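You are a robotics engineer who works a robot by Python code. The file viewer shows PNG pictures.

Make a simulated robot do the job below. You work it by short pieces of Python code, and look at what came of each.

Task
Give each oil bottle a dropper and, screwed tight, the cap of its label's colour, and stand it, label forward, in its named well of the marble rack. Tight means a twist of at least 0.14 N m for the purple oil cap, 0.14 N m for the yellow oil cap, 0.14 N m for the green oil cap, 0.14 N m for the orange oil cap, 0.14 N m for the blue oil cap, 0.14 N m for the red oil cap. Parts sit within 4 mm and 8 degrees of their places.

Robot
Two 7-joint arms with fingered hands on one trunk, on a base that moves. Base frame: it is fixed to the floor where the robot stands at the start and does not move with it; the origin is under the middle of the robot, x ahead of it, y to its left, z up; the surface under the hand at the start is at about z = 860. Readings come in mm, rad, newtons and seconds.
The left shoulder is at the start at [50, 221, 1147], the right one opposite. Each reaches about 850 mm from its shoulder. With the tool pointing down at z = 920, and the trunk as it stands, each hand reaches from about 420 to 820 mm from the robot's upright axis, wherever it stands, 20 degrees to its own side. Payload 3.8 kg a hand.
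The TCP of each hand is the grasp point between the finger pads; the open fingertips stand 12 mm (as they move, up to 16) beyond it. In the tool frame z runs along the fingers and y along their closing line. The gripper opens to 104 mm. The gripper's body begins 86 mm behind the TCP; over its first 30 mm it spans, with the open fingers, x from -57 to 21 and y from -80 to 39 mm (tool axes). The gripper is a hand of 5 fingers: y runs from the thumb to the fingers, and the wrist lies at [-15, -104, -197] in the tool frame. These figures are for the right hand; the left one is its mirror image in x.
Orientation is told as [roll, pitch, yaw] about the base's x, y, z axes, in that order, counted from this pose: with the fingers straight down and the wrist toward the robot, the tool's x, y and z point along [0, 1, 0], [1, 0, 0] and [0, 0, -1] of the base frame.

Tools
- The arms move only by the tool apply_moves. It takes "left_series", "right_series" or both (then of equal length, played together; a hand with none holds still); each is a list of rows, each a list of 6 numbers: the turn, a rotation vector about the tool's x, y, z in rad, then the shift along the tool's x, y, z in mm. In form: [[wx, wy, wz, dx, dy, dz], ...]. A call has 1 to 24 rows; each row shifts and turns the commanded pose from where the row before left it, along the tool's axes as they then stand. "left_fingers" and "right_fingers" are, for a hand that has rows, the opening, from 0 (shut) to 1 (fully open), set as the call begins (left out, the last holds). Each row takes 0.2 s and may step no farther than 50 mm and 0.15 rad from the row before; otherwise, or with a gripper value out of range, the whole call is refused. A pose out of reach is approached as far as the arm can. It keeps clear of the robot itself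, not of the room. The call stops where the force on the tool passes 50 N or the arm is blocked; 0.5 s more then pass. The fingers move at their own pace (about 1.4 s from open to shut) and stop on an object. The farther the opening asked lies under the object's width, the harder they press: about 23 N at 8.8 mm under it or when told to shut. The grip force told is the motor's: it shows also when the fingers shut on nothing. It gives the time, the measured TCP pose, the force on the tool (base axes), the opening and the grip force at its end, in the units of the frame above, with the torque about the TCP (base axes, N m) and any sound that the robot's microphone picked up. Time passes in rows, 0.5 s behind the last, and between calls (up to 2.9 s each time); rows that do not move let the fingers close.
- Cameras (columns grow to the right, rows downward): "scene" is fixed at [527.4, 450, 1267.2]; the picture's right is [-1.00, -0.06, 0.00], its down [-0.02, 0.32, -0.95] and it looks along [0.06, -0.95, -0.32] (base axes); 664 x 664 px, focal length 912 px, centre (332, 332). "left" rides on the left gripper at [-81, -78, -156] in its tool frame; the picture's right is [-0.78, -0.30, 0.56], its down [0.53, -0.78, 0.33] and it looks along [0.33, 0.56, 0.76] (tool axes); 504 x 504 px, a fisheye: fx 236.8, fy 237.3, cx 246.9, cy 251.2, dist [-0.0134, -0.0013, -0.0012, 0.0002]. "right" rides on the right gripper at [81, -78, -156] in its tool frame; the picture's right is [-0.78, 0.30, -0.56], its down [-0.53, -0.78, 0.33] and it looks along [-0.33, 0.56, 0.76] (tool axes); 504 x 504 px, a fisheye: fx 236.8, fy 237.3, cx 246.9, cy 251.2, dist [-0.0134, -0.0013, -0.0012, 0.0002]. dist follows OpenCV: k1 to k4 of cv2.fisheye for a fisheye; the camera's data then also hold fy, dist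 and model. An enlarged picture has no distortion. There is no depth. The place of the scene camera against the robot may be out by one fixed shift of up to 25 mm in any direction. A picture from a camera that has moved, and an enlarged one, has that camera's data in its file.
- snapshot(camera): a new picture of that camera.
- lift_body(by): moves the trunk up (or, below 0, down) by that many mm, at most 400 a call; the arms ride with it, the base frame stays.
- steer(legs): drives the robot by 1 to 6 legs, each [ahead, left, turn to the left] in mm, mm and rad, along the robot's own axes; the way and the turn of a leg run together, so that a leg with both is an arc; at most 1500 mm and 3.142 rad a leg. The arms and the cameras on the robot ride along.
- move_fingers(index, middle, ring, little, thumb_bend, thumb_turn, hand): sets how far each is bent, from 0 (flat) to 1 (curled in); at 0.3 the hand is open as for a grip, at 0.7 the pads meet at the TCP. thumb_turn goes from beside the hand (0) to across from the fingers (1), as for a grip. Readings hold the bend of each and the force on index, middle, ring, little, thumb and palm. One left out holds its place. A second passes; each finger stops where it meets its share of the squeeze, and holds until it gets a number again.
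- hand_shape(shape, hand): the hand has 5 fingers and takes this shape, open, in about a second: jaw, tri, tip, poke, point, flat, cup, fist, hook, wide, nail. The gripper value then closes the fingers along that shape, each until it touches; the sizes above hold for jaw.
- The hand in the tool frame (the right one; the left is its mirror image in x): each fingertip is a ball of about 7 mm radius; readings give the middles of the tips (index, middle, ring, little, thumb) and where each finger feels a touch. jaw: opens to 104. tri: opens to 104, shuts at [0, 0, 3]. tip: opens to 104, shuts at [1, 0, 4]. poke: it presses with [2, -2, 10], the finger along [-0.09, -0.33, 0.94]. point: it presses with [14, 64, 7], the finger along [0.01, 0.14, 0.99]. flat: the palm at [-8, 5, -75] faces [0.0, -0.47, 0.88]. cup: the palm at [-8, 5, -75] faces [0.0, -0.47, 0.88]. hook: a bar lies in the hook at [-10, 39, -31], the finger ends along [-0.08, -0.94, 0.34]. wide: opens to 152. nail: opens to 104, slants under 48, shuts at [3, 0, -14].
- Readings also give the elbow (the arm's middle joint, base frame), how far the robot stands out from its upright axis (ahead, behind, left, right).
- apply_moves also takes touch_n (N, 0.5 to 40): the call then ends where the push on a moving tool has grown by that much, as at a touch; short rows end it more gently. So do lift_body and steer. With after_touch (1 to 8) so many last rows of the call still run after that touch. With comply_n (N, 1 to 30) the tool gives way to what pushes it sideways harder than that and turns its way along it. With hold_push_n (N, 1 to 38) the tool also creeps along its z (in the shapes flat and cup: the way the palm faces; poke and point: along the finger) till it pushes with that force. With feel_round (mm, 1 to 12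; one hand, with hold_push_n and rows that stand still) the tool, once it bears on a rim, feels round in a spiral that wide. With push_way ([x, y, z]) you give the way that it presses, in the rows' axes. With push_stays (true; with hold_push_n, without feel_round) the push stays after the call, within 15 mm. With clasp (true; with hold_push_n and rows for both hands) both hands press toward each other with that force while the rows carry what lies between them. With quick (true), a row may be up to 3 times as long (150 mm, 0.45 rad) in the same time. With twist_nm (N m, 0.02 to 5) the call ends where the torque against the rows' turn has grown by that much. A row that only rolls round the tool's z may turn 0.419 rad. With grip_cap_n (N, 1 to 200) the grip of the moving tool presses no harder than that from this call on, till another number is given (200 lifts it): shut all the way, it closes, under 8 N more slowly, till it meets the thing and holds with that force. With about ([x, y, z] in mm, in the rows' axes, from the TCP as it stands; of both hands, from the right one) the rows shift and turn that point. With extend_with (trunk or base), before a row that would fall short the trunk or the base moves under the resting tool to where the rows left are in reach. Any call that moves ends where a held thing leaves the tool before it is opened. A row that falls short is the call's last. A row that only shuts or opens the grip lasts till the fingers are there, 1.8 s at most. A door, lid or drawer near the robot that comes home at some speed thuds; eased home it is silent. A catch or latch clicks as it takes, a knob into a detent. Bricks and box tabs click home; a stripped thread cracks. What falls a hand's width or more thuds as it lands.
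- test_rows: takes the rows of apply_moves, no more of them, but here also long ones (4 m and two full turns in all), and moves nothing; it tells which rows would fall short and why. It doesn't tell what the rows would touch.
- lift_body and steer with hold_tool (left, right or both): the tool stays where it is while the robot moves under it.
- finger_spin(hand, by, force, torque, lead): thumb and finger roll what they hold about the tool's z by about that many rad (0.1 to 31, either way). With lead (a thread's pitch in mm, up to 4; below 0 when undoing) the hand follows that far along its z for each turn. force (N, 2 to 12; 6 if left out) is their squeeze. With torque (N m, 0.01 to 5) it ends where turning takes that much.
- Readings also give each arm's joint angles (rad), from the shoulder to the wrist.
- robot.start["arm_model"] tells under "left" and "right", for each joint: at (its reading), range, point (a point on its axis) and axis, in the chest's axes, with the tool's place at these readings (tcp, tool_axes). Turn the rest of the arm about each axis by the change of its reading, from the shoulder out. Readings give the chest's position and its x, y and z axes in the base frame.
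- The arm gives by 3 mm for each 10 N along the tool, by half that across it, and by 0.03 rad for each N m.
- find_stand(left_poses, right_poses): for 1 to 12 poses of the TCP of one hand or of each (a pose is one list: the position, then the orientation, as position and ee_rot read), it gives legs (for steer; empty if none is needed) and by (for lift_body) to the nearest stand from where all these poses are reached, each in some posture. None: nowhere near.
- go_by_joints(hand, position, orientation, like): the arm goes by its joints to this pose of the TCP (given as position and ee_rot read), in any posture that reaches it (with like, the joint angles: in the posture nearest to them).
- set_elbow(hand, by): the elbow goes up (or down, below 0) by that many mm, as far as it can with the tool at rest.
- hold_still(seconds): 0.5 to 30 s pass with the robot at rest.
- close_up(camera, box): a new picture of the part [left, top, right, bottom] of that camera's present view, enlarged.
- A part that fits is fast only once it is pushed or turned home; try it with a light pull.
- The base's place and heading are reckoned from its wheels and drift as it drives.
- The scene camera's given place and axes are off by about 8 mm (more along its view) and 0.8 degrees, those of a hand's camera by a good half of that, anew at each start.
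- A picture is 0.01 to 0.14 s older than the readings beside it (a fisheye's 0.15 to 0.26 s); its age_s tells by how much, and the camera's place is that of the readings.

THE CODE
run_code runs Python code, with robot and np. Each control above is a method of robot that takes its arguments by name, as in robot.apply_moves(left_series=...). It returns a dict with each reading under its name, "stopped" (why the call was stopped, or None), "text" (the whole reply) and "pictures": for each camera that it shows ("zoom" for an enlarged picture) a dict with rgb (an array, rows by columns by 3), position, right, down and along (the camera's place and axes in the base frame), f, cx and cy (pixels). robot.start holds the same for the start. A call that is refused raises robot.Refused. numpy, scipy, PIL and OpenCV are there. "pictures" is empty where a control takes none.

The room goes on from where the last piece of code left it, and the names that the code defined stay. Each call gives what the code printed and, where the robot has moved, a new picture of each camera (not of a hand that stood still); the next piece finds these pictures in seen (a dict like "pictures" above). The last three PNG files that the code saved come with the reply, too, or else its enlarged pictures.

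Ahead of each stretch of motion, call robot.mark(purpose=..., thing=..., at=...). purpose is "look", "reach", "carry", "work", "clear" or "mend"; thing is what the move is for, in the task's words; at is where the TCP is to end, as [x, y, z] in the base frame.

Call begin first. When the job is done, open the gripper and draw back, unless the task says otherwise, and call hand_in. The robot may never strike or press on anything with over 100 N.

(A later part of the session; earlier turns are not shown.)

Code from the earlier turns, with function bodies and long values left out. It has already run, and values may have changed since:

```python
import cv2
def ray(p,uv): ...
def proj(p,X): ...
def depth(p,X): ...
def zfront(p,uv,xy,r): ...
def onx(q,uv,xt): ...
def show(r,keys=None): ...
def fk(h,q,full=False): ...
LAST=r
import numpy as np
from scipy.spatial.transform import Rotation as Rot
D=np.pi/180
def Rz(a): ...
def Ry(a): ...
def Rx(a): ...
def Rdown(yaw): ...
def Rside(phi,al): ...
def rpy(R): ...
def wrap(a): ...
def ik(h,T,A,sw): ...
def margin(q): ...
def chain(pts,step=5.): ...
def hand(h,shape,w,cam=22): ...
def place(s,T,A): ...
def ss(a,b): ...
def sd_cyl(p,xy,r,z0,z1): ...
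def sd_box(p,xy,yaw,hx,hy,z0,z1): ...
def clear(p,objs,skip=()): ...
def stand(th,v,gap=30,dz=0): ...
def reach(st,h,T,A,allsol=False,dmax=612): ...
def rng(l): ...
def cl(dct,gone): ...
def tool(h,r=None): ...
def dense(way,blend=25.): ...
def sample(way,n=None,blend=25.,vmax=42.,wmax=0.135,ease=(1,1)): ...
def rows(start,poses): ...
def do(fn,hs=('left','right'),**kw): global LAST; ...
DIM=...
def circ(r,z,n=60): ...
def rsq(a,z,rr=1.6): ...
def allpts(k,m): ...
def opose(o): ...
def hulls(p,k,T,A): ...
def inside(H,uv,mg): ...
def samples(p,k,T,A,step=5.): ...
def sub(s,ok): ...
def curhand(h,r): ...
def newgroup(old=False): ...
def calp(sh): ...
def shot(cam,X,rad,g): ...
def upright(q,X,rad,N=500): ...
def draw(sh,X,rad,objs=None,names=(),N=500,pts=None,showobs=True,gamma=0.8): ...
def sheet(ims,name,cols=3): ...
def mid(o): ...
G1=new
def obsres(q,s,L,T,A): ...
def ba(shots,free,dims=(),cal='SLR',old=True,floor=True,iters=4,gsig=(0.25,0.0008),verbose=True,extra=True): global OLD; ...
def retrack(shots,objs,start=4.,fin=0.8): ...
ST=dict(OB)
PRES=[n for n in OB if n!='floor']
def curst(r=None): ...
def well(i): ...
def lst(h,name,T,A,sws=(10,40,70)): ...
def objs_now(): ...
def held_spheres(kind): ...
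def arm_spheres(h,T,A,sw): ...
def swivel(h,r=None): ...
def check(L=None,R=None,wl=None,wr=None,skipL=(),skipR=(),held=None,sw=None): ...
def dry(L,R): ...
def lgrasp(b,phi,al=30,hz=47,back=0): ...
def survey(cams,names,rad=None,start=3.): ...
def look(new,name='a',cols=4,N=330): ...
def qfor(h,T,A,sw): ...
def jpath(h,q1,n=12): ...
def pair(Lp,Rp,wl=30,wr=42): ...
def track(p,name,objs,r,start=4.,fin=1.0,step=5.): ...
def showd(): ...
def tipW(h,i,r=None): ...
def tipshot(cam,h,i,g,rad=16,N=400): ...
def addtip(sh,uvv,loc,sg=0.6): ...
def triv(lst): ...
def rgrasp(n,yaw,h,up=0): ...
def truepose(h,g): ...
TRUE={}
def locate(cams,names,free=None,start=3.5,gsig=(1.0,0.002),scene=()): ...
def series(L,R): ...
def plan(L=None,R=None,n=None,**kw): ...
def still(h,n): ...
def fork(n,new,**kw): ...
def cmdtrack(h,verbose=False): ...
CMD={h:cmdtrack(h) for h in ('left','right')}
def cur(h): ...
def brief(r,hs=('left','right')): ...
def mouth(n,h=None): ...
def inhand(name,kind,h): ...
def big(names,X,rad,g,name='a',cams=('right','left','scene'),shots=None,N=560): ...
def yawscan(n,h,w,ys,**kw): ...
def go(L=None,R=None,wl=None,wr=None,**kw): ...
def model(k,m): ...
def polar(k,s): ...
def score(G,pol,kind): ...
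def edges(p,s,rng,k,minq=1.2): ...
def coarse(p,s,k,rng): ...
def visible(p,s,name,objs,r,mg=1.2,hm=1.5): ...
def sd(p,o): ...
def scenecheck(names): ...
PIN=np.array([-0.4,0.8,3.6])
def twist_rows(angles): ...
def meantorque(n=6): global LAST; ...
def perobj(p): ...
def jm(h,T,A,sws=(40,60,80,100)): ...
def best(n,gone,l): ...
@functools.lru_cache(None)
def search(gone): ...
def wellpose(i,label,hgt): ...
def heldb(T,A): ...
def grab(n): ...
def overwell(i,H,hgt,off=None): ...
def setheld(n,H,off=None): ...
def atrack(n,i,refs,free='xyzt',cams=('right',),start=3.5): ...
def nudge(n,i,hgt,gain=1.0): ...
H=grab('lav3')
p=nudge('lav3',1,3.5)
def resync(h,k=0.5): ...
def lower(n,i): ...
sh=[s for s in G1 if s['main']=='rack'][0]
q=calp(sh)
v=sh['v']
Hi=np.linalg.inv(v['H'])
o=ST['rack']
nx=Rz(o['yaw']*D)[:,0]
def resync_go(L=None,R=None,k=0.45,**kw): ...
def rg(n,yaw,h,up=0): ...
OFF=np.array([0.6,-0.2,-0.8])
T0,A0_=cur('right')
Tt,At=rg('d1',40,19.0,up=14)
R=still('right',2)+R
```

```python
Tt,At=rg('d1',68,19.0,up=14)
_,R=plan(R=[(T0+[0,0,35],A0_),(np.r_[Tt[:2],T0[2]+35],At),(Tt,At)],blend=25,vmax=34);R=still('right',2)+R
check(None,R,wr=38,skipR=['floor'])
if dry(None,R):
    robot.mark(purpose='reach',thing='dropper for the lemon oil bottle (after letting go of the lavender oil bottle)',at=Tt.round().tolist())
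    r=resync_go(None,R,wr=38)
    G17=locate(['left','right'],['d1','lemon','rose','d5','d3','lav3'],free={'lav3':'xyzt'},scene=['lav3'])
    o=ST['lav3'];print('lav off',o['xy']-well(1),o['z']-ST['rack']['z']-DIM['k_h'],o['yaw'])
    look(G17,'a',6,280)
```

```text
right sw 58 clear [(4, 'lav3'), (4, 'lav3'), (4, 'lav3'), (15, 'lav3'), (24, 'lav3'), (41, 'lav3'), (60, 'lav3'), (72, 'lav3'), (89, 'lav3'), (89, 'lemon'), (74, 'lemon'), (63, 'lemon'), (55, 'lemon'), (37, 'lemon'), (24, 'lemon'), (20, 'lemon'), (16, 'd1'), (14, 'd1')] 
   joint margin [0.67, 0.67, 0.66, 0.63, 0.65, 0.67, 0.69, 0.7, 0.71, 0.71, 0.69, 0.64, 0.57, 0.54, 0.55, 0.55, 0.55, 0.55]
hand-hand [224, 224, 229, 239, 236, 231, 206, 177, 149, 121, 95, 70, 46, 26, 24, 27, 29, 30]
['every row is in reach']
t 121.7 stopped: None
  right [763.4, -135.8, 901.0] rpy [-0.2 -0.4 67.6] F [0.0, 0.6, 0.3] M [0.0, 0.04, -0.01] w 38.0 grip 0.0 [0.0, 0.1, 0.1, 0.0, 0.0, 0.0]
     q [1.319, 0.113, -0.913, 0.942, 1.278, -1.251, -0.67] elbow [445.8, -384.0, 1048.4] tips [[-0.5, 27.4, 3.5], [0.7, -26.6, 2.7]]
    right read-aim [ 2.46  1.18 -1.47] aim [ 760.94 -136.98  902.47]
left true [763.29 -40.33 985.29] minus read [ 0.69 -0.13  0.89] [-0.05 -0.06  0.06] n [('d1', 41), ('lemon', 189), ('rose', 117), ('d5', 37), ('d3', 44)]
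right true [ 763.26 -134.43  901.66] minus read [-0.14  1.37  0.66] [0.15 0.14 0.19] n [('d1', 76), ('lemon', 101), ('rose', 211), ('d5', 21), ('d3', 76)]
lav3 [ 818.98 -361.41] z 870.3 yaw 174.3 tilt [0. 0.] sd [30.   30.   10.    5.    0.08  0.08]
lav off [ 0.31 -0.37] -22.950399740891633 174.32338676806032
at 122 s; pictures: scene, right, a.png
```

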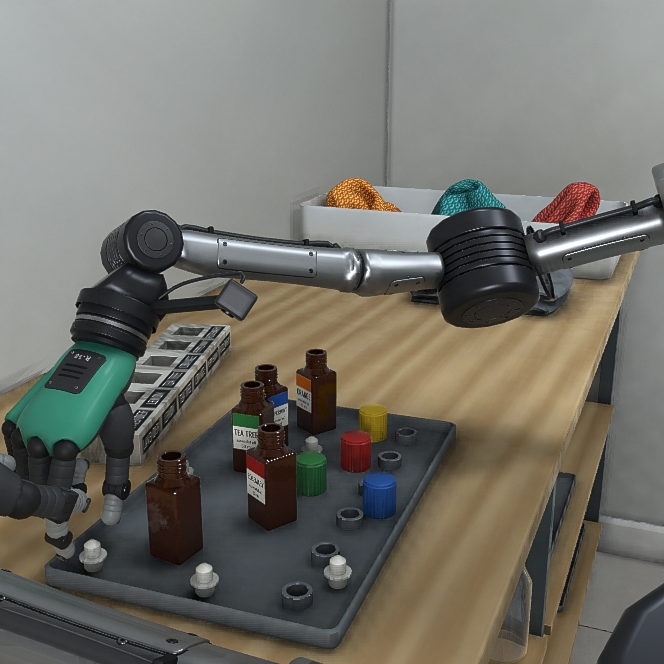

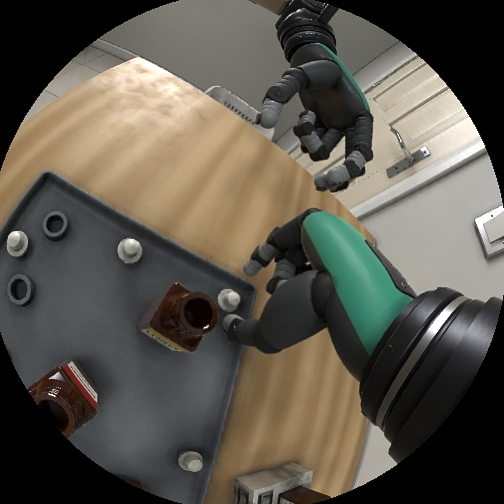

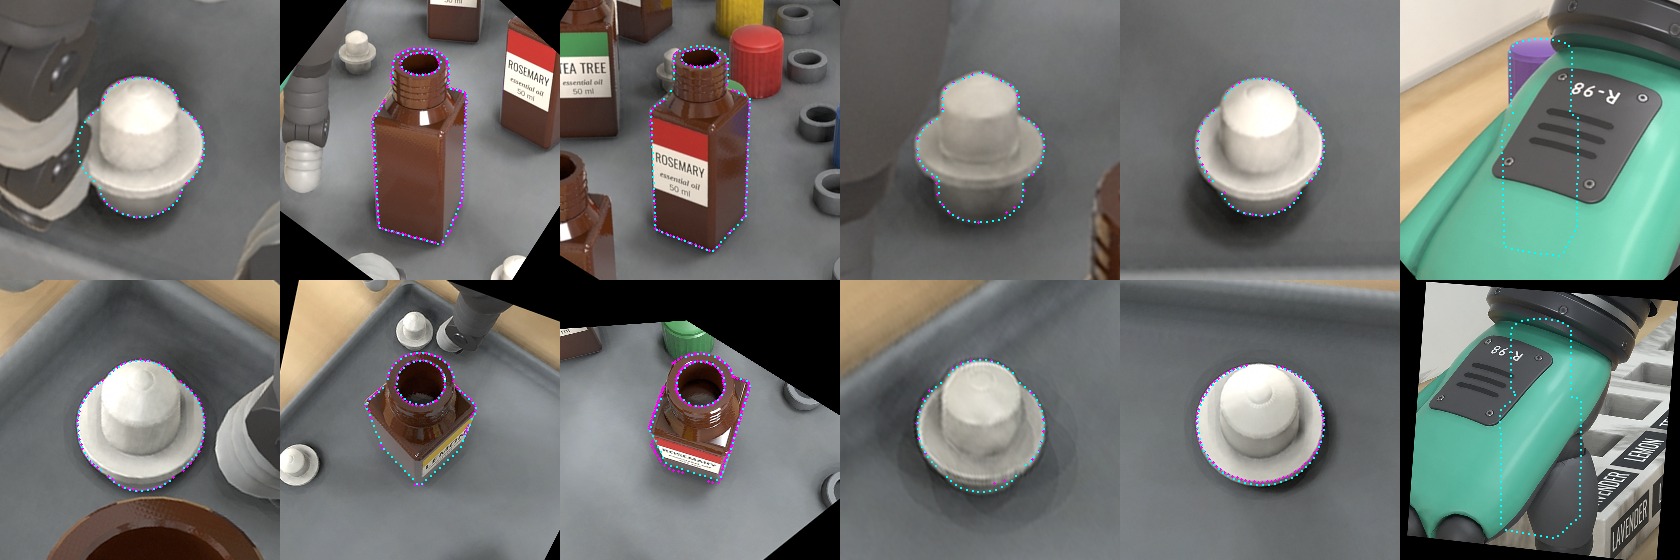

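```python
def aim(Tt,At,h='right'):
    T,A=TRUE[h][:2];Tc,Ac=cur(h);return Tc+(Tt-T),At@A.T@Ac
def descend(n,yaw,h,w,refs,tolz=(-1.9,0.7),tolx=1.2,toly=1.6):
    Tt,At=rgrasp(n,yaw,h);p=aim(Tt,At);T0,A0_=cur('right')
    _,R=plan(R=[(np.r_[p[0][:2],T0[2]-0.3*(T0[2]-p[0][2])],p[1]),p],blend=3,vmax=5)
    resync_go(None,R,wr=w,k=0.3);new=locate(['right'],[n]+refs,start=2.5)
    e=TRUE['right'][0]-Tt;et=e@At;print('error base',e,'tool',et)
    return tolz[0]<e[2]<tolz[1] and abs(et[0])<tolx and abs(et[1])<toly
ST['lav3']['tilt']=np.zeros(2)
robot.mark(purpose='reach',thing='dropper for the lemon oil bottle',at=rgrasp('d1',68,19)[0].round().tolist())
ok=descend('d1',68,19.0,26,['lemon','d3','d5','rose'])
if ok: r=go(None,still('right',2),wr=0,grip_cap_n=10)
X=mid(ST['d1'])+[0,0,6];big(['d1'],X,28,newgroup())
```

```text
t 123.2 stopped: None
  right [761.6, -138.7, 886.6] rpy [ 0.1  0.2 67.7] F [-0.2, -1.4, 0.1] M [-0.01, 0.0, -0.04] w 27.5 grip 0.1 [0.1, 0.0, 0.1, 0.0, 0.0, 0.0]
     q [1.3, 0.117, -0.918, 0.939, 1.271, -1.244, -0.681] elbow [441.7, -389.0, 1042.6] tips [[-0.1, 20.2, 3.5], [-0.1, -20.9, 3.2]]
    right read-aim [ 1.27  0.51 -1.22] aim [ 760.33 -139.21  887.82]
right true [ 762.   -138.92  888.04] minus read [ 0.4  -0.22  1.44] [0.11 0.08 0.13] n [('d1', 58), ('lemon', 107), ('d3', 68), ('d5', 22), ('rose', 246)]
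error base [ 0.46 -1.73  0.37] tool [-1.08 -1.44 -0.37]
t 124.7 stopped: None
  right [761.6, -138.6, 886.9] rpy [ 0.1  0.2 67.7] F [0.5, 0.0, 0.4] M [0.03, -0.02, 0.0] w 8.0 grip 9.5 [9.2, 0.0, 0.0, 0.0, 9.0, 0.1]
     q [1.3, 0.117, -0.918, 0.939, 1.271, -1.244, -0.681] elbow [441.7, -389.0, 1042.6] tips [[0.7, 8.2, 4.1], [0.3, -12.9, 3.2]]
  > left_mean force: [0.05, -0.1, 0.05]
  > right_mean force: [0.04, 0.14, 0.25]
  > right_touch: [[0.7, 4.2, 4.3], -, -, -, [0.6, -7.5, 2.1]]
    right read-aim [ 0.89  0.45 -0.55] aim [ 760.71 -139.05  887.45]
at 125 s; pictures: scene, right, a.png
```

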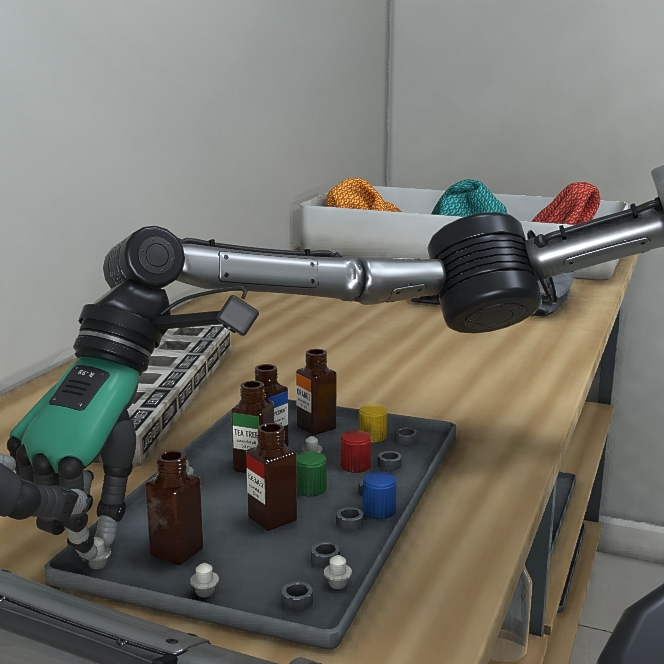

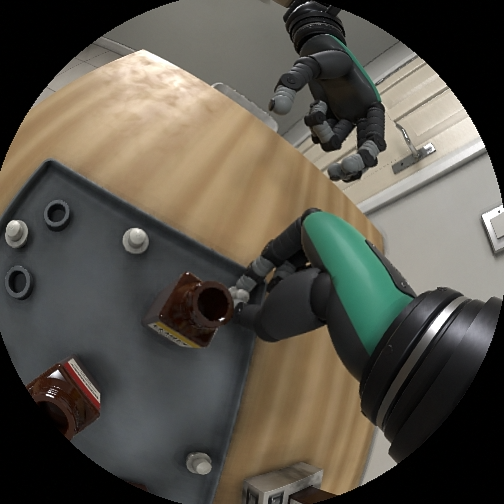

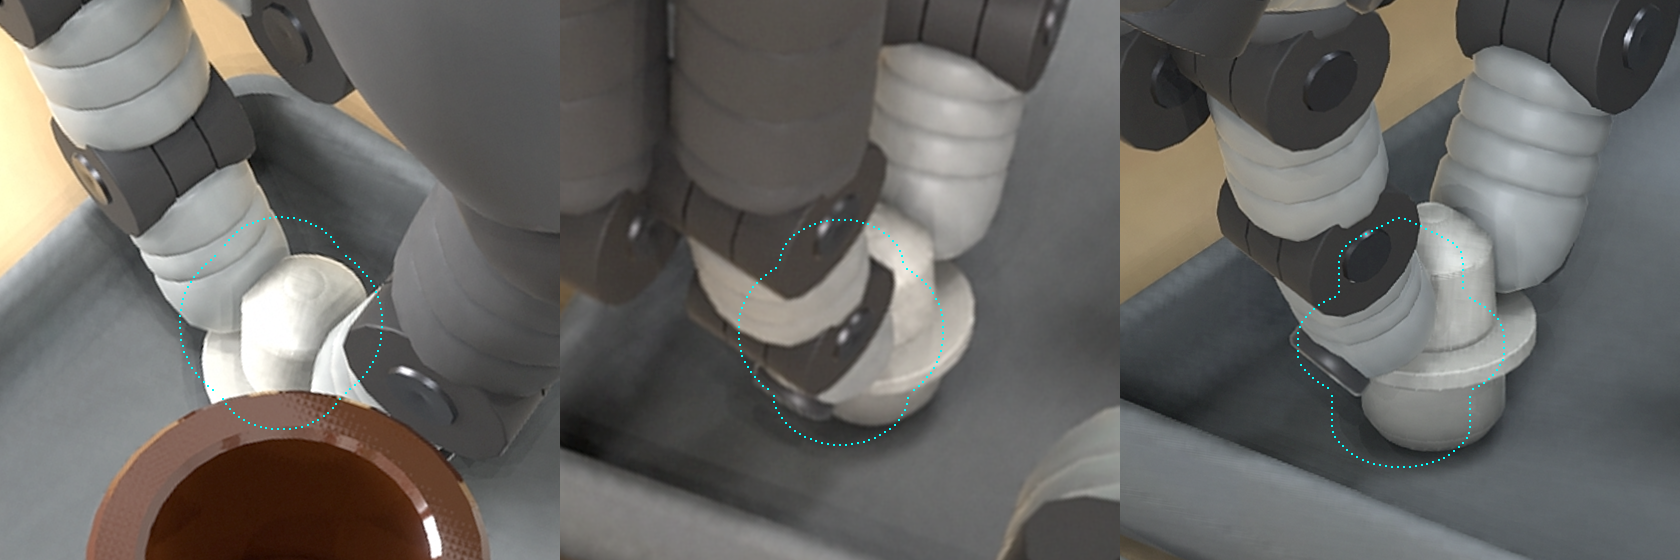

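```python
PRES.remove('d1');OFF=np.array([0.4,0.,0.3]);OFFL=np.array([0.8,-0.3,0.5])
def pad(L,R,dl=0,dr=0):
    L=still('left',dl)+L;R=still('right',dr)+R;n=max(len(L),len(R));return L+[L[-1]]*(n-len(L)),R+[R[-1]]*(n-len(R))
def pinchc():
    t=LAST['right_fingertips'];return np.array([PIN[0],(t[0][1]+t[4][1])/2+0.6,PIN[2]])
def lg(b,phi,back=0):
    T,A=lgrasp(b,phi,27,46,back);return T-OFFL,A
M=mouth('lemon');T0,A0_=cur('right');A1=Rdown(55);Th=M+[0,0,6+19.2]-A1@pinchc()-OFF
_,R=plan(R=[(np.r_[T0[:2],Th[2]+12],A0_),(Th+[0,0,12],A1),(Th,A1)],blend=20,vmax=28)
L,_=plan(L=[lg('lemon',-116,50),lg('lemon',-116)],vmax=26);L,R=pad(L,R,dl=4)
print(len(R));check(L,R,wl=50,held='d',skipR=['floor'],skipL=['floor']);dry(L,R)
```

```text
13
left sw 66 clear [(123, 'lemon'), (123, 'lemon'), (123, 'lemon'), (123, 'lemon'), (115, 'lemon'), (100, 'lemon'), (77, 'lemon'), (53, 'lemon'), (29, 'lemon'), (11, 'lemon'), (9, 'lemon'), (9, 'lemon'), (9, 'lemon')] 
   joint margin [0.6, 0.6, 0.6, 0.6, 0.6, 0.62, 0.66, 0.69, 0.72, 0.76, 0.79, 0.8, 0.8]
right sw 52 clear [(19, 'lemon'), (20, 'lemon'), (27, 'lemon'), (38, 'lemon'), (41, 'lemon'), (23, 'lemon'), (17, 'lemon'), (11, 'lemon'), (8, 'lemon'), (8, 'lemon'), (8, 'lemon'), (8, 'lemon'), (8, 'lemon')] 
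   joint margin [0.52, 0.52, 0.52, 0.52, 0.56, 0.59, 0.58, 0.59, 0.59, 0.59, 0.59, 0.59, 0.59]
hand-hand [32, 31, 32, 33, 45, 56, 57, 47, 41, 37, 39, 42, 43]
['every row is in reach']
at 125 s; pictures: scene
```

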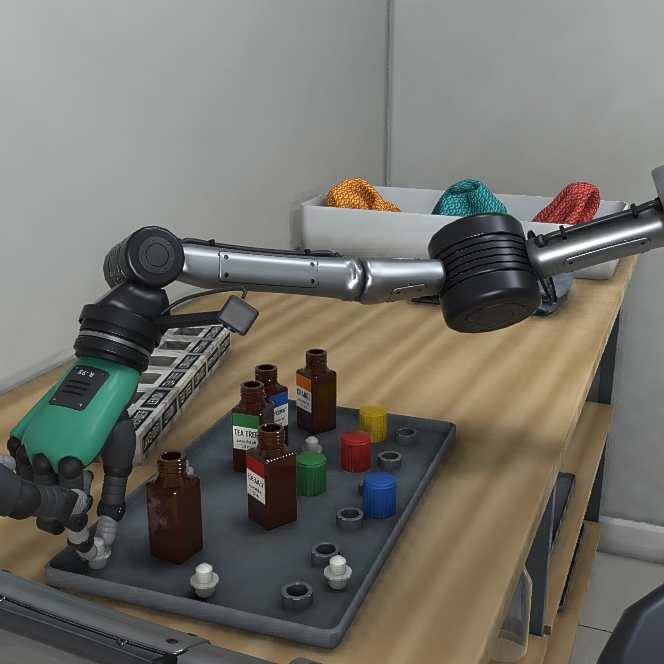

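```python
robot.mark(purpose='carry',thing='dropper to the lemon oil bottle, while the left hand reaches for the bottle',at=Th.round().tolist())
r=resync_go(L,R,wl=50)
inhand('D2','d',19.2)
G18=locate(['left','right'],['D2','lemon','rose','d5','green','tea','d3'],free={'D2':'xzt'},scene=['D2'],start=4)
Tg,Ag=lgrasp('lemon',-116,27,46);print('left error in tool',(TRUE['left'][0]-Tg)@Ag,'mouth',M)
big(['D2','lemon'],M+[0,0,0],40,G18[0]['g'],shots=G18)
```

```text
t 127.7 stopped: None
  left [704.2, -159.7, 910.6] rpy [-63.   -0.1 -26.4] F [-1.0, 0.3, -0.8] M [0.01, 0.01, -0.04] w 50.1 grip 0.1 [0.0, 0.0, 0.0, 0.0, 0.0, 0.1]
     q [1.075, 0.7, -1.089, 1.414, 2.128, -0.705, 0.106] elbow [419.8, 236.8, 1013.3] tips [[-9.4, 31.7, 4.1], [9.1, 32.0, 4.5], [-0.5, -32.1, 3.3]]
  right [701.8, -160.2, 978.7] rpy [ 0.1 -0.2 54.9] F [0.6, -0.3, -0.1] M [-0.03, 0.0, -0.03] w 7.0 grip 9.8 [9.5, 0.1, 0.0, 0.0, 9.3, 0.1]
     q [1.292, 0.356, -0.897, 1.494, 1.185, -1.37, -0.14] elbow [427.2, -455.8, 1045.3] tips [[0.9, 9.2, 4.2], [0.3, -12.9, 3.2]]
  > right_touch: [[1.1, 4.0, 4.0], -, -, -, [-0.1, -8.3, 3.1]]
    left read-aim [ 1.27  0.05 -1.33] aim [ 702.93 -159.75  911.93]
    right read-aim [-1.02  0.58 -0.04] aim [ 702.82 -160.78  978.74]
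left true [ 704.8  -159.36  911.24] minus read [0.6  0.34 0.64] [ 0.06 -0.02  0.04] n [('D2', 51), ('lemon', 105), ('rose', 153), ('green', 37), ('tea', 78), ('d3', 58)]
right true [ 702.06 -160.49  976.5 ] minus read [ 0.26 -0.29 -2.2 ] [0.05 0.04 0.04] n [('D2', 41), ('lemon', 82), ('rose', 117), ('d5', 42), ('green', 44), ('tea', 49), ('d3', 47)]
D2 [ 701.76 -161.73] z 955.41 yaw 0 tilt [-2.12  0.7 ] sd [0.08 0.14 0.07 0.01 0.01]
left error in tool [ 1.56  0.65 -0.43] mouth [ 702.54 -162.44  950.24]
at 128 s; pictures: scene, right, left, a.png
```

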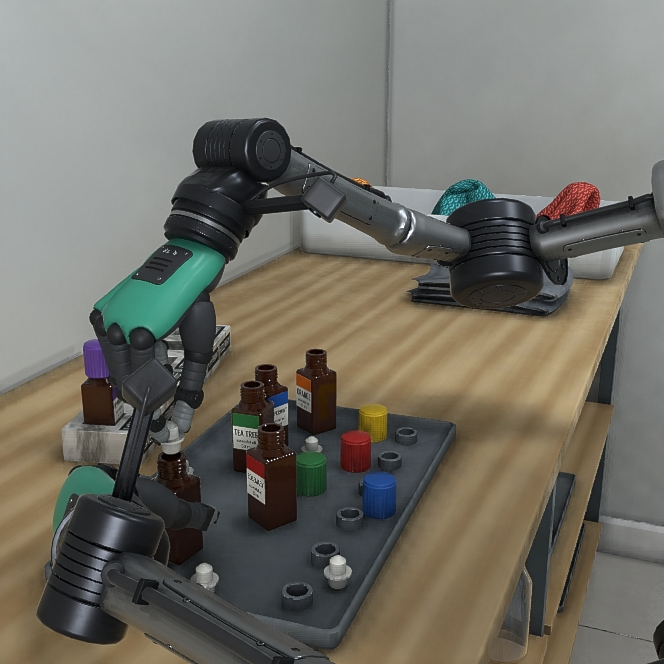

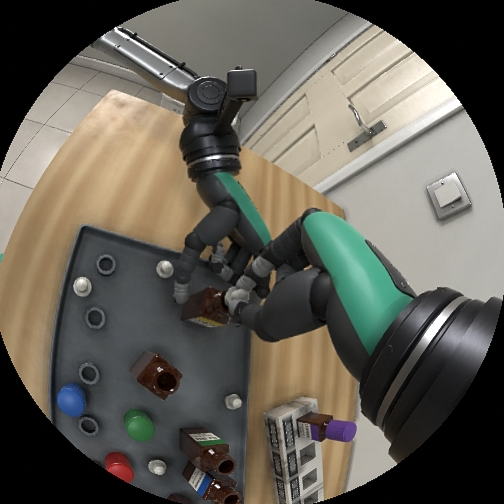

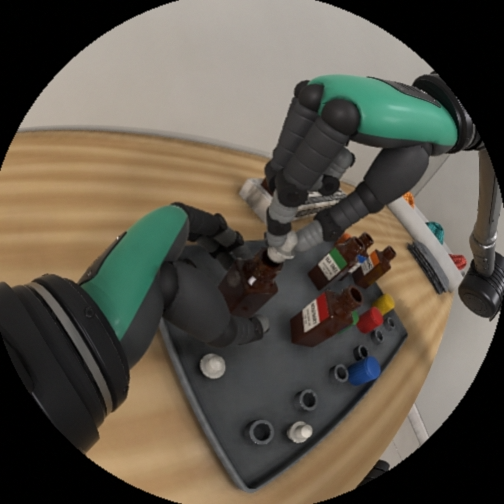

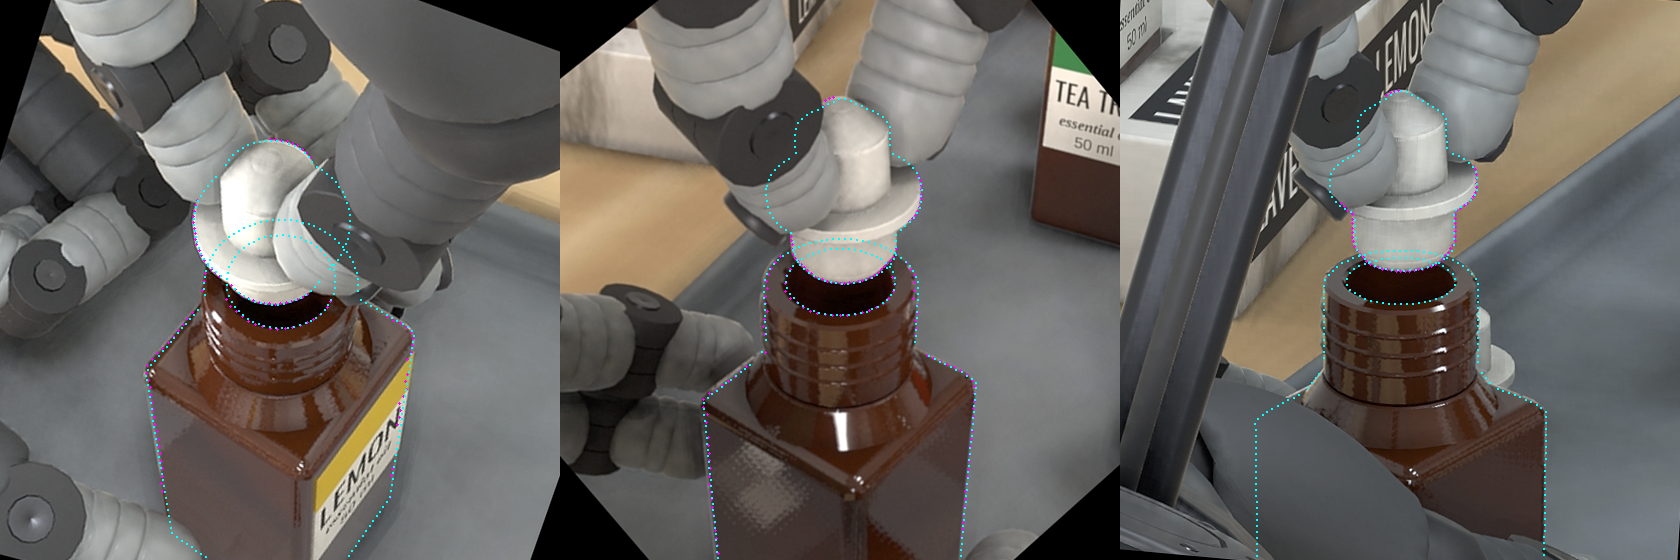

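```python
robot.mark(purpose='reach',thing='take hold of the lemon oil bottle',at=cur('left')[0].round().tolist())
r=go(still('left',2),None,wl=21)
fork('lemon','lemon1',tilt=np.zeros(2))
G19=locate(['left','right'],['D2','lemon1','rose','d5','green','tea','d3','lav3'],free={'D2':'xzt','lemon1':'xyt','lav3':'xyz'},scene=['D2','lemon1','lav3'],start=3)
M=mouth('lemon1');print(M,'lav depth',ST['lav3']['z']-ST['rack']['z']-DIM['k_h'])
big(['D2','lemon1'],M+[0,0,0],40,G19[0]['g'],shots=G19)
big(['lav3'],mid(ST['lav3']),62,G19[0]['g'],name='b',cams=['right','scene'],shots=G19)
```

```text
t 129.2 stopped: None
  left [704.3, -159.5, 910.8] rpy [-63.   -0.1 -26.4] F [-0.2, 0.2, 0.1] M [-0.01, 0.04, 0.0] w 26.2 grip 15.2 [8.9, 8.7, 0.0, 0.0, 17.4, 0.1]
     q [1.075, 0.7, -1.087, 1.414, 2.128, -0.705, 0.106] elbow [422.6, 238.2, 1012.0] tips [[-8.9, 19.0, 3.5], [8.9, 18.9, 3.9], [0.2, -22.4, 3.1]]
  > left_mean force: [0.09, 0.02, 0.07]
  > left_touch: [[-9.4, 15.1, 4.4], [9.1, 15.2, 4.2], -, -, [0.0, -16.6, 3.9]]
  > right_mean force: [-0.3, -0.28, -0.07]
  > right_touch: [[1.0, 3.3, 3.5], -, -, -, [0.3, -8.3, 2.8]]
    left read-aim [ 0.8   0.23 -0.53] aim [ 703.5  -159.73  911.33]
left true [ 704.93 -159.23  910.9 ] minus read [0.63 0.27 0.1 ] [ 0.02 -0.11  0.07] n [('D2', 54), ('lemon1', 92), ('rose', 150), ('green', 37), ('tea', 78), ('d3', 58)]
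right true [ 702.22 -160.57  976.29] minus read [ 0.42 -0.37 -2.41] [0.03 0.03 0.06] n [('D2', 40), ('lemon1', 86), ('rose', 118), ('d5', 41), ('green', 45), ('tea', 48), ('d3', 47), ('lav3', 91)]
D2 [ 701.48 -161.52] z 955.16 yaw 0 tilt [-1.91  0.32] sd [0.08 0.14 0.07 0.01 0.01]
lemon1 [ 701.35 -161.43] z 865.07 yaw -115.9 tilt [-0.13 -0.06] sd [0.09 0.14 0.38 0.   0.  ]
lav3 [ 819.47 -361.29] z 870.12 yaw 176.6 tilt [0. 0.] sd [0.12 0.2  0.64 0.15]
[ 701.25 -161.23  950.24] lav depth -23.13491490101162
at 129 s; pictures: scene, left, a.png, b.png
```

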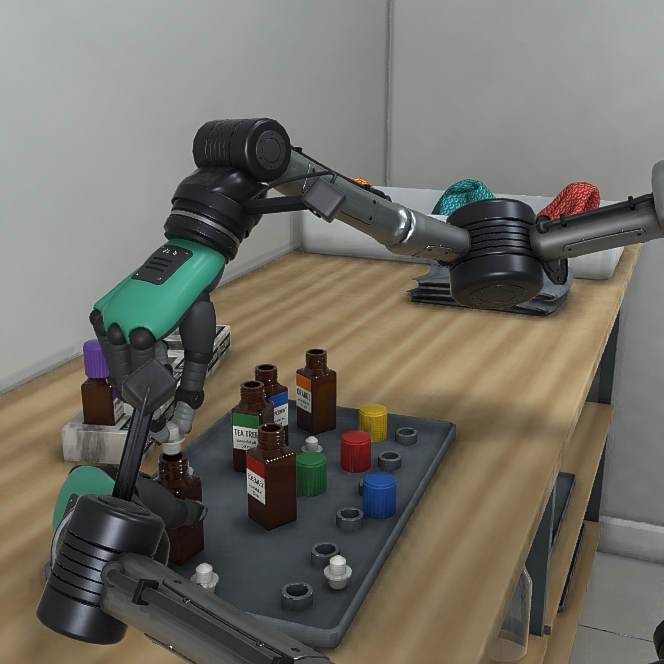

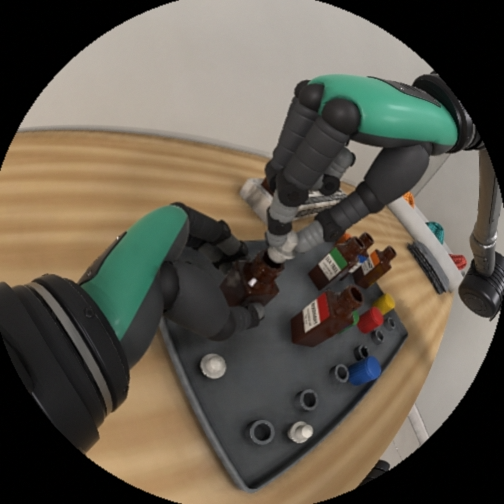

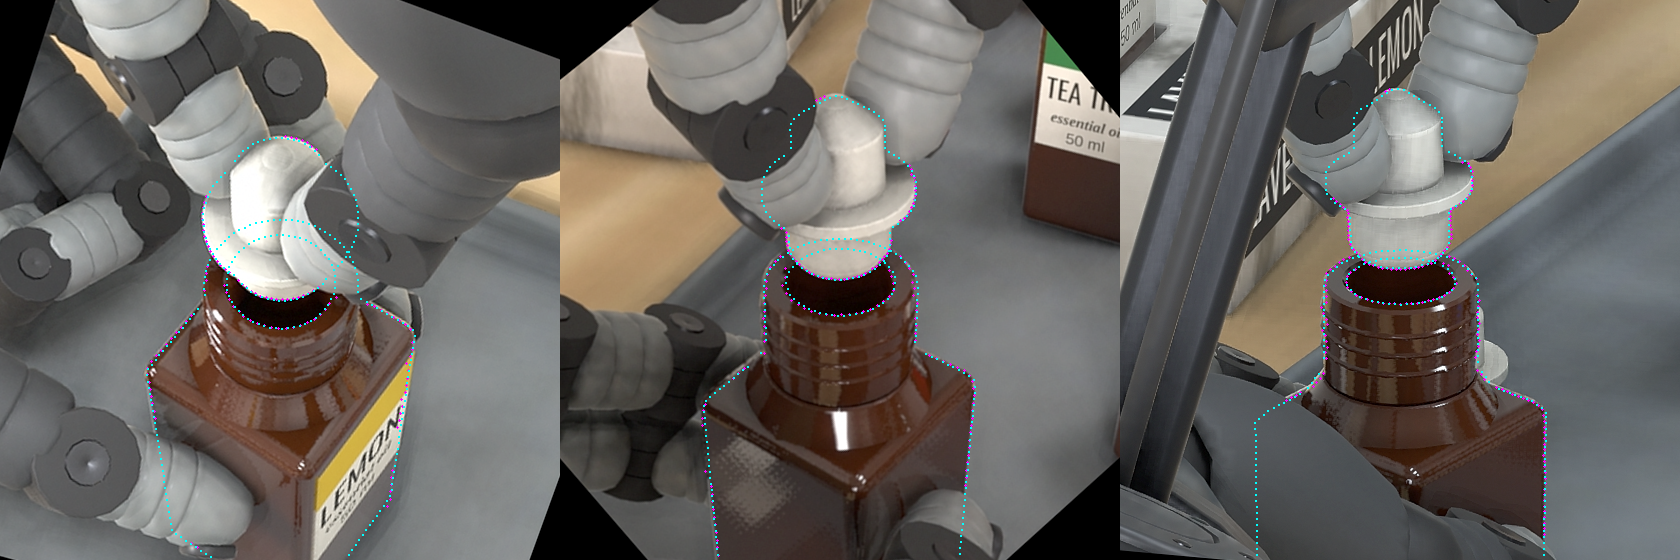

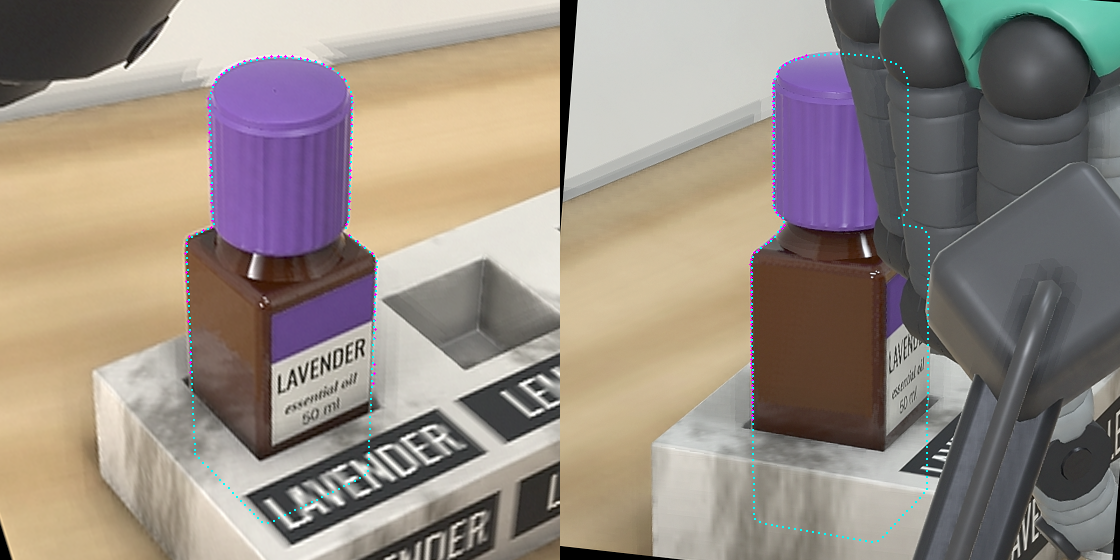

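```python
def press_dropper(D_,M,label):
    T0,A0_=cur('right');o=ST[D_];Td,Ad=opose(o);c=Td+Ad[:,2]*3
    dxy=np.r_[M[:2]-c[:2]+0.3*(tool('right')[0]-T0)[:2],0];h0=o['z']-M[2];z0=tool('right')[0][2]
    zs=[0.7,min(3,h0-1),h0]+[h0+z for z in(2.5,5,7.5,9.5,11,12.5,14)]
    R=[(T0+dxy+[0,0,-z],A0_) for z in zs]
    robot.mark(purpose='work',thing=f'press the dropper into the {label} oil bottle',at=(T0+dxy-[0,0,h0+10]).round().tolist())
    r=go(None,R,touch_n=4);d=z0-tool('right')[0][2]-h0;print('stem in by',d)
    if 'snap' not in r['text']: return False
    T0,A0_=cur('right');robot.mark(purpose='work',thing=f'light pull on the dropper in the {label} oil bottle',at=(T0+[0,0,3]).round().tolist())
    r=go(None,[(T0+[0,0,z],A0_) for z in (1,2,2.8,2.8,2.8)],touch_n=4.5)
    return True
ok=press_dropper('D2',M,'lemon');print(ok)
big([],M+[0,0,4],26,newgroup())
```

```text
t 131.8 stopped: stopped in row 10 (right hand): the force on the tool changed by as much as was asked; the commanded pose now lies on the row's line, as far along as the tool got
  right [704.0, -160.5, 962.4] rpy [ 0.1 -0.3 54.9] F [-0.6, 0.0, 1.4] M [0.04, -0.03, 0.01] w 6.9 grip 9.7 [10.6, 0.1, 0.0, 0.1, 9.6, 0.0]
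     q [1.265, 0.361, -0.902, 1.497, 1.171, -1.346, -0.148] elbow [422.3, -457.4, 1042.3] tips [[1.4, 8.1, 4.2], [0.9, -13.3, 3.0]]
  > left_touch: [[-9.8, 14.9, 4.0], [8.0, 15.2, 4.2], -, -, [-0.3, -17.0, 2.8]]
  > right_touch: [[1.0, 4.9, 5.1], -, -, -, [1.2, -7.4, 2.4]]
  > heard: snap
  > stopped in row 10 (right hand): the force on the tool changed by as much as was asked; the commanded pose now lies on the row's line, as far along as the tool got
    right read-aim [ 2.06 -0.26  0.35] aim [ 701.94 -160.24  962.05]
stem in by 11.379362272879803
t 133.1 stopped: None
  right [702.7, -159.8, 965.1] rpy [ 0.1 -0.2 54.9] F [-0.4, 1.8, -3.0] M [0.02, -0.03, 0.01] w 6.9 grip 10.0 [9.5, 0.0, 0.0, 0.1, 8.8, 0.0]
     q [1.269, 0.36, -0.902, 1.496, 1.173, -1.349, -0.147] elbow [422.2, -456.0, 1040.1] tips [[0.9, 9.0, 3.1], [0.4, -13.5, 3.1]]
  > left_mean force: [-0.4, -0.18, 1.71]
  > left_touch: [[-9.7, 15.1, 4.3], [7.5, 15.4, 4.1], -, -, [-1.5, -16.9, 2.5]]
  > right_mean force: [0.05, 0.47, -2.44]
  > right_touch: [[1.1, 3.8, 4.2], -, -, -, [0.7, -8.1, 3.1]]
    right read-aim [0.76 0.44 0.25] aim [ 701.94 -160.24  964.85]
True
at 133 s; pictures: scene, right, a.png
```

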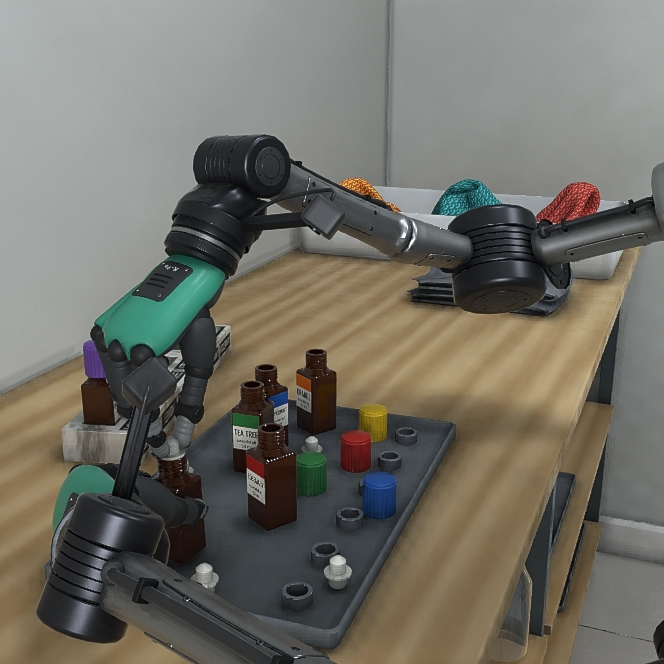

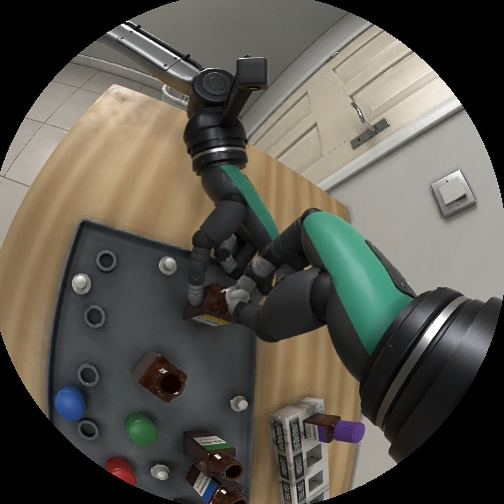

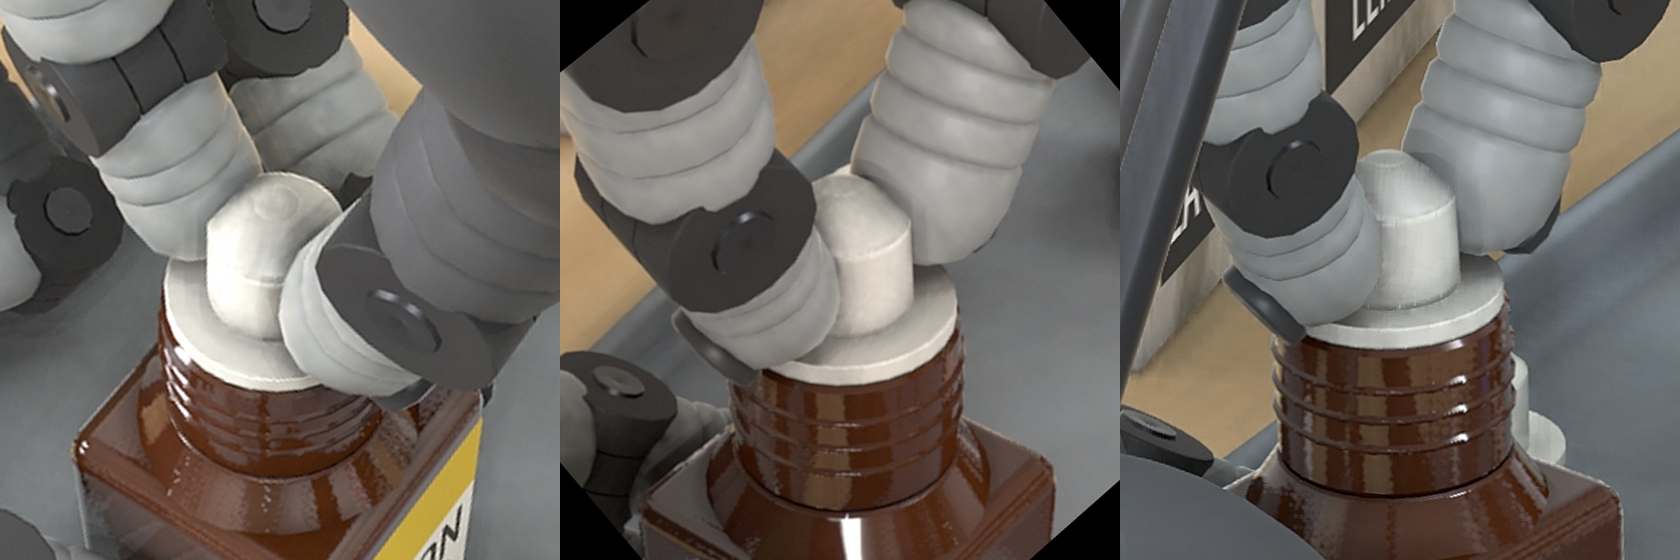

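```python
PRES.remove('D2');fork('lemon1','lemon2',k='B')
RINGS=['r1','r2','r3','r4','r5','r6']
def yawscan(n,h,w,ys):
    out=[]
    for y in ys:
        T,A=rgrasp(n,y,h);s=place(hand('right','tip',w),T,A);c=clear(s,objs_now(),[n,'floor']+RINGS);c2=min(float(sd(s,ST[x]).min()) for x in RINGS)
        hh=ss(s,place(hand('left','tri',LAST['left_grip_width']),*tool('left')))
        out.append((y,round(c[0]),c[1][:4],round(c2),round(hh),round(jm('right',T,A),2)))
    print(n,out)
yawscan('yellow',21,40,range(95,150,5))
T0,A0_=cur('right');Tt,At=rg('yellow',124,21,up=22)
_,R=plan(R=[(T0+[0,0,28],A0_),(np.r_[Tt[:2],T0[2]+28],At),(Tt,At)],blend=22,vmax=34);R=still('right',1)+R
print(len(R));check(None,R,wr=40,skipR=['floor']);dry(None,R)
```

```text
yellow [(95, 1, 'ora', 18, 222, 0.66), (100, 3, 'ora', 16, 220, 0.61), (105, 4, 'ora', 14, 219, 0.57), (110, 6, 'ora', 13, 218, 0.57), (115, 8, 'ora', 11, 217, 0.57), (120, 11, 'ora', 9, 216, 0.58), (125, 12, 'ora', 8, 216, 0.55), (130, 9, 'ora', 7, 216, 0.5), (135, 5, 'ora', 6, 217, 0.45), (140, 2, 'ora', 5, 217, 0.41), (145, -1, 'ora', 5, 219, 0.36)]
16
right sw 56 clear [(12, 'lemon2'), (13, 'lemon2'), (19, 'lemon2'), (19, 'lemon2'), (38, 'lemon2'), (34, 'rose'), (35, 'rose'), (46, 'tea'), (52, 'pep'), (46, 'ora'), (41, 'ora'), (37, 'ora'), (24, 'ora'), (16, 'ora'), (13, 'yellow'), (11, 'yellow')] 
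   joint margin [0.66, 0.64, 0.61, 0.58, 0.53, 0.48, 0.41, 0.34, 0.26, 0.17, 0.07, 0.0, 0.03, 0.05, 0.06, 0.06]
hand-hand [27, 32, 48, 64, 76, 95, 118, 145, 170, 193, 219, 238, 228, 222, 220, 219]
['every row is in reach']
at 133 s; pictures: scene
```

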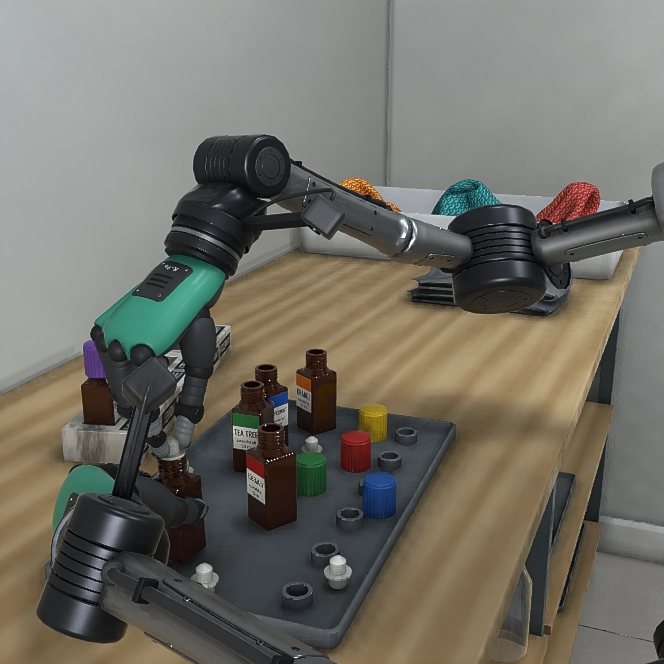

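```python
Tt,At=rg('yellow',122,21,up=22)
_,R=plan(R=[(T0+[0,0,28],A0_),(np.r_[Tt[:2],T0[2]+28],At),(Tt,At)],blend=22,vmax=34);R=still('right',1)+R
robot.mark(purpose='reach',thing='yellow oil cap',at=rgrasp('yellow',122,21)[0].round().tolist())
r=resync_go(None,R,wr=40)
G20=locate(['right'],['yellow','red','blue','green','ora','d6','d4'],start=4);print(rgrasp('yellow',122,21,22)[0])
def handview(X,rad,cams=('scene','left','right'),name='a',model=True):
    g=newgroup();ims=[]
    for c in cams:
        sh=shot(c,X,rad,g)
        if sh is None: continue
        im=draw(sh,X,rad,N=640);v=sh['v']
        if model and c=='scene':
            m=np.zeros(im.shape[:2],np.uint8)
            for s in curhand('right',LAST): cv2.circle(m,tuple(proj(v,s[:3])[0].round().astype(int).tolist()),int(s[3]*v['f']/depth(v,s[:3])),255,-1)
            im[cv2.Canny(m,50,100)>0]=(0,255,255)
        ims.append(im)
    sheet(ims,name,len(ims))
handview(np.array([575,-405,940.]),85)
```

```text
t 137.8 stopped: None
  right [548.9, -397.1, 912.7] rpy [ -0.2   0.  122. ] F [0.5, 0.4, 0.1] M [-0.02, 0.01, 0.0] w 42.1 grip 0.0 [0.2, 0.1, 0.1, 0.0, 0.1, 0.0]
     q [1.157, 0.99, -0.944, 1.646, 1.939, -1.761, -1.557] elbow [311.6, -596.2, 1066.7] tips [[0.5, 27.2, 3.0], [0.4, -27.2, 2.4]]
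  > left_touch: [[-7.1, 14.9, 3.9], [8.3, 14.7, 4.1], -, -, [-0.3, -16.9, 3.0]]
    right read-aim [0.17 0.29 1.33] aim [ 548.73 -397.39  911.37]
right true [ 551.75 -396.66  912.29] minus read [ 2.85  0.44 -0.41] [-0.11 -0.14 -0.04] n [('yellow', 130), ('red', 45), ('ora', 58)]
[ 549.13 -397.39  911.67]
at 138 s; pictures: scene, right, a.png
```

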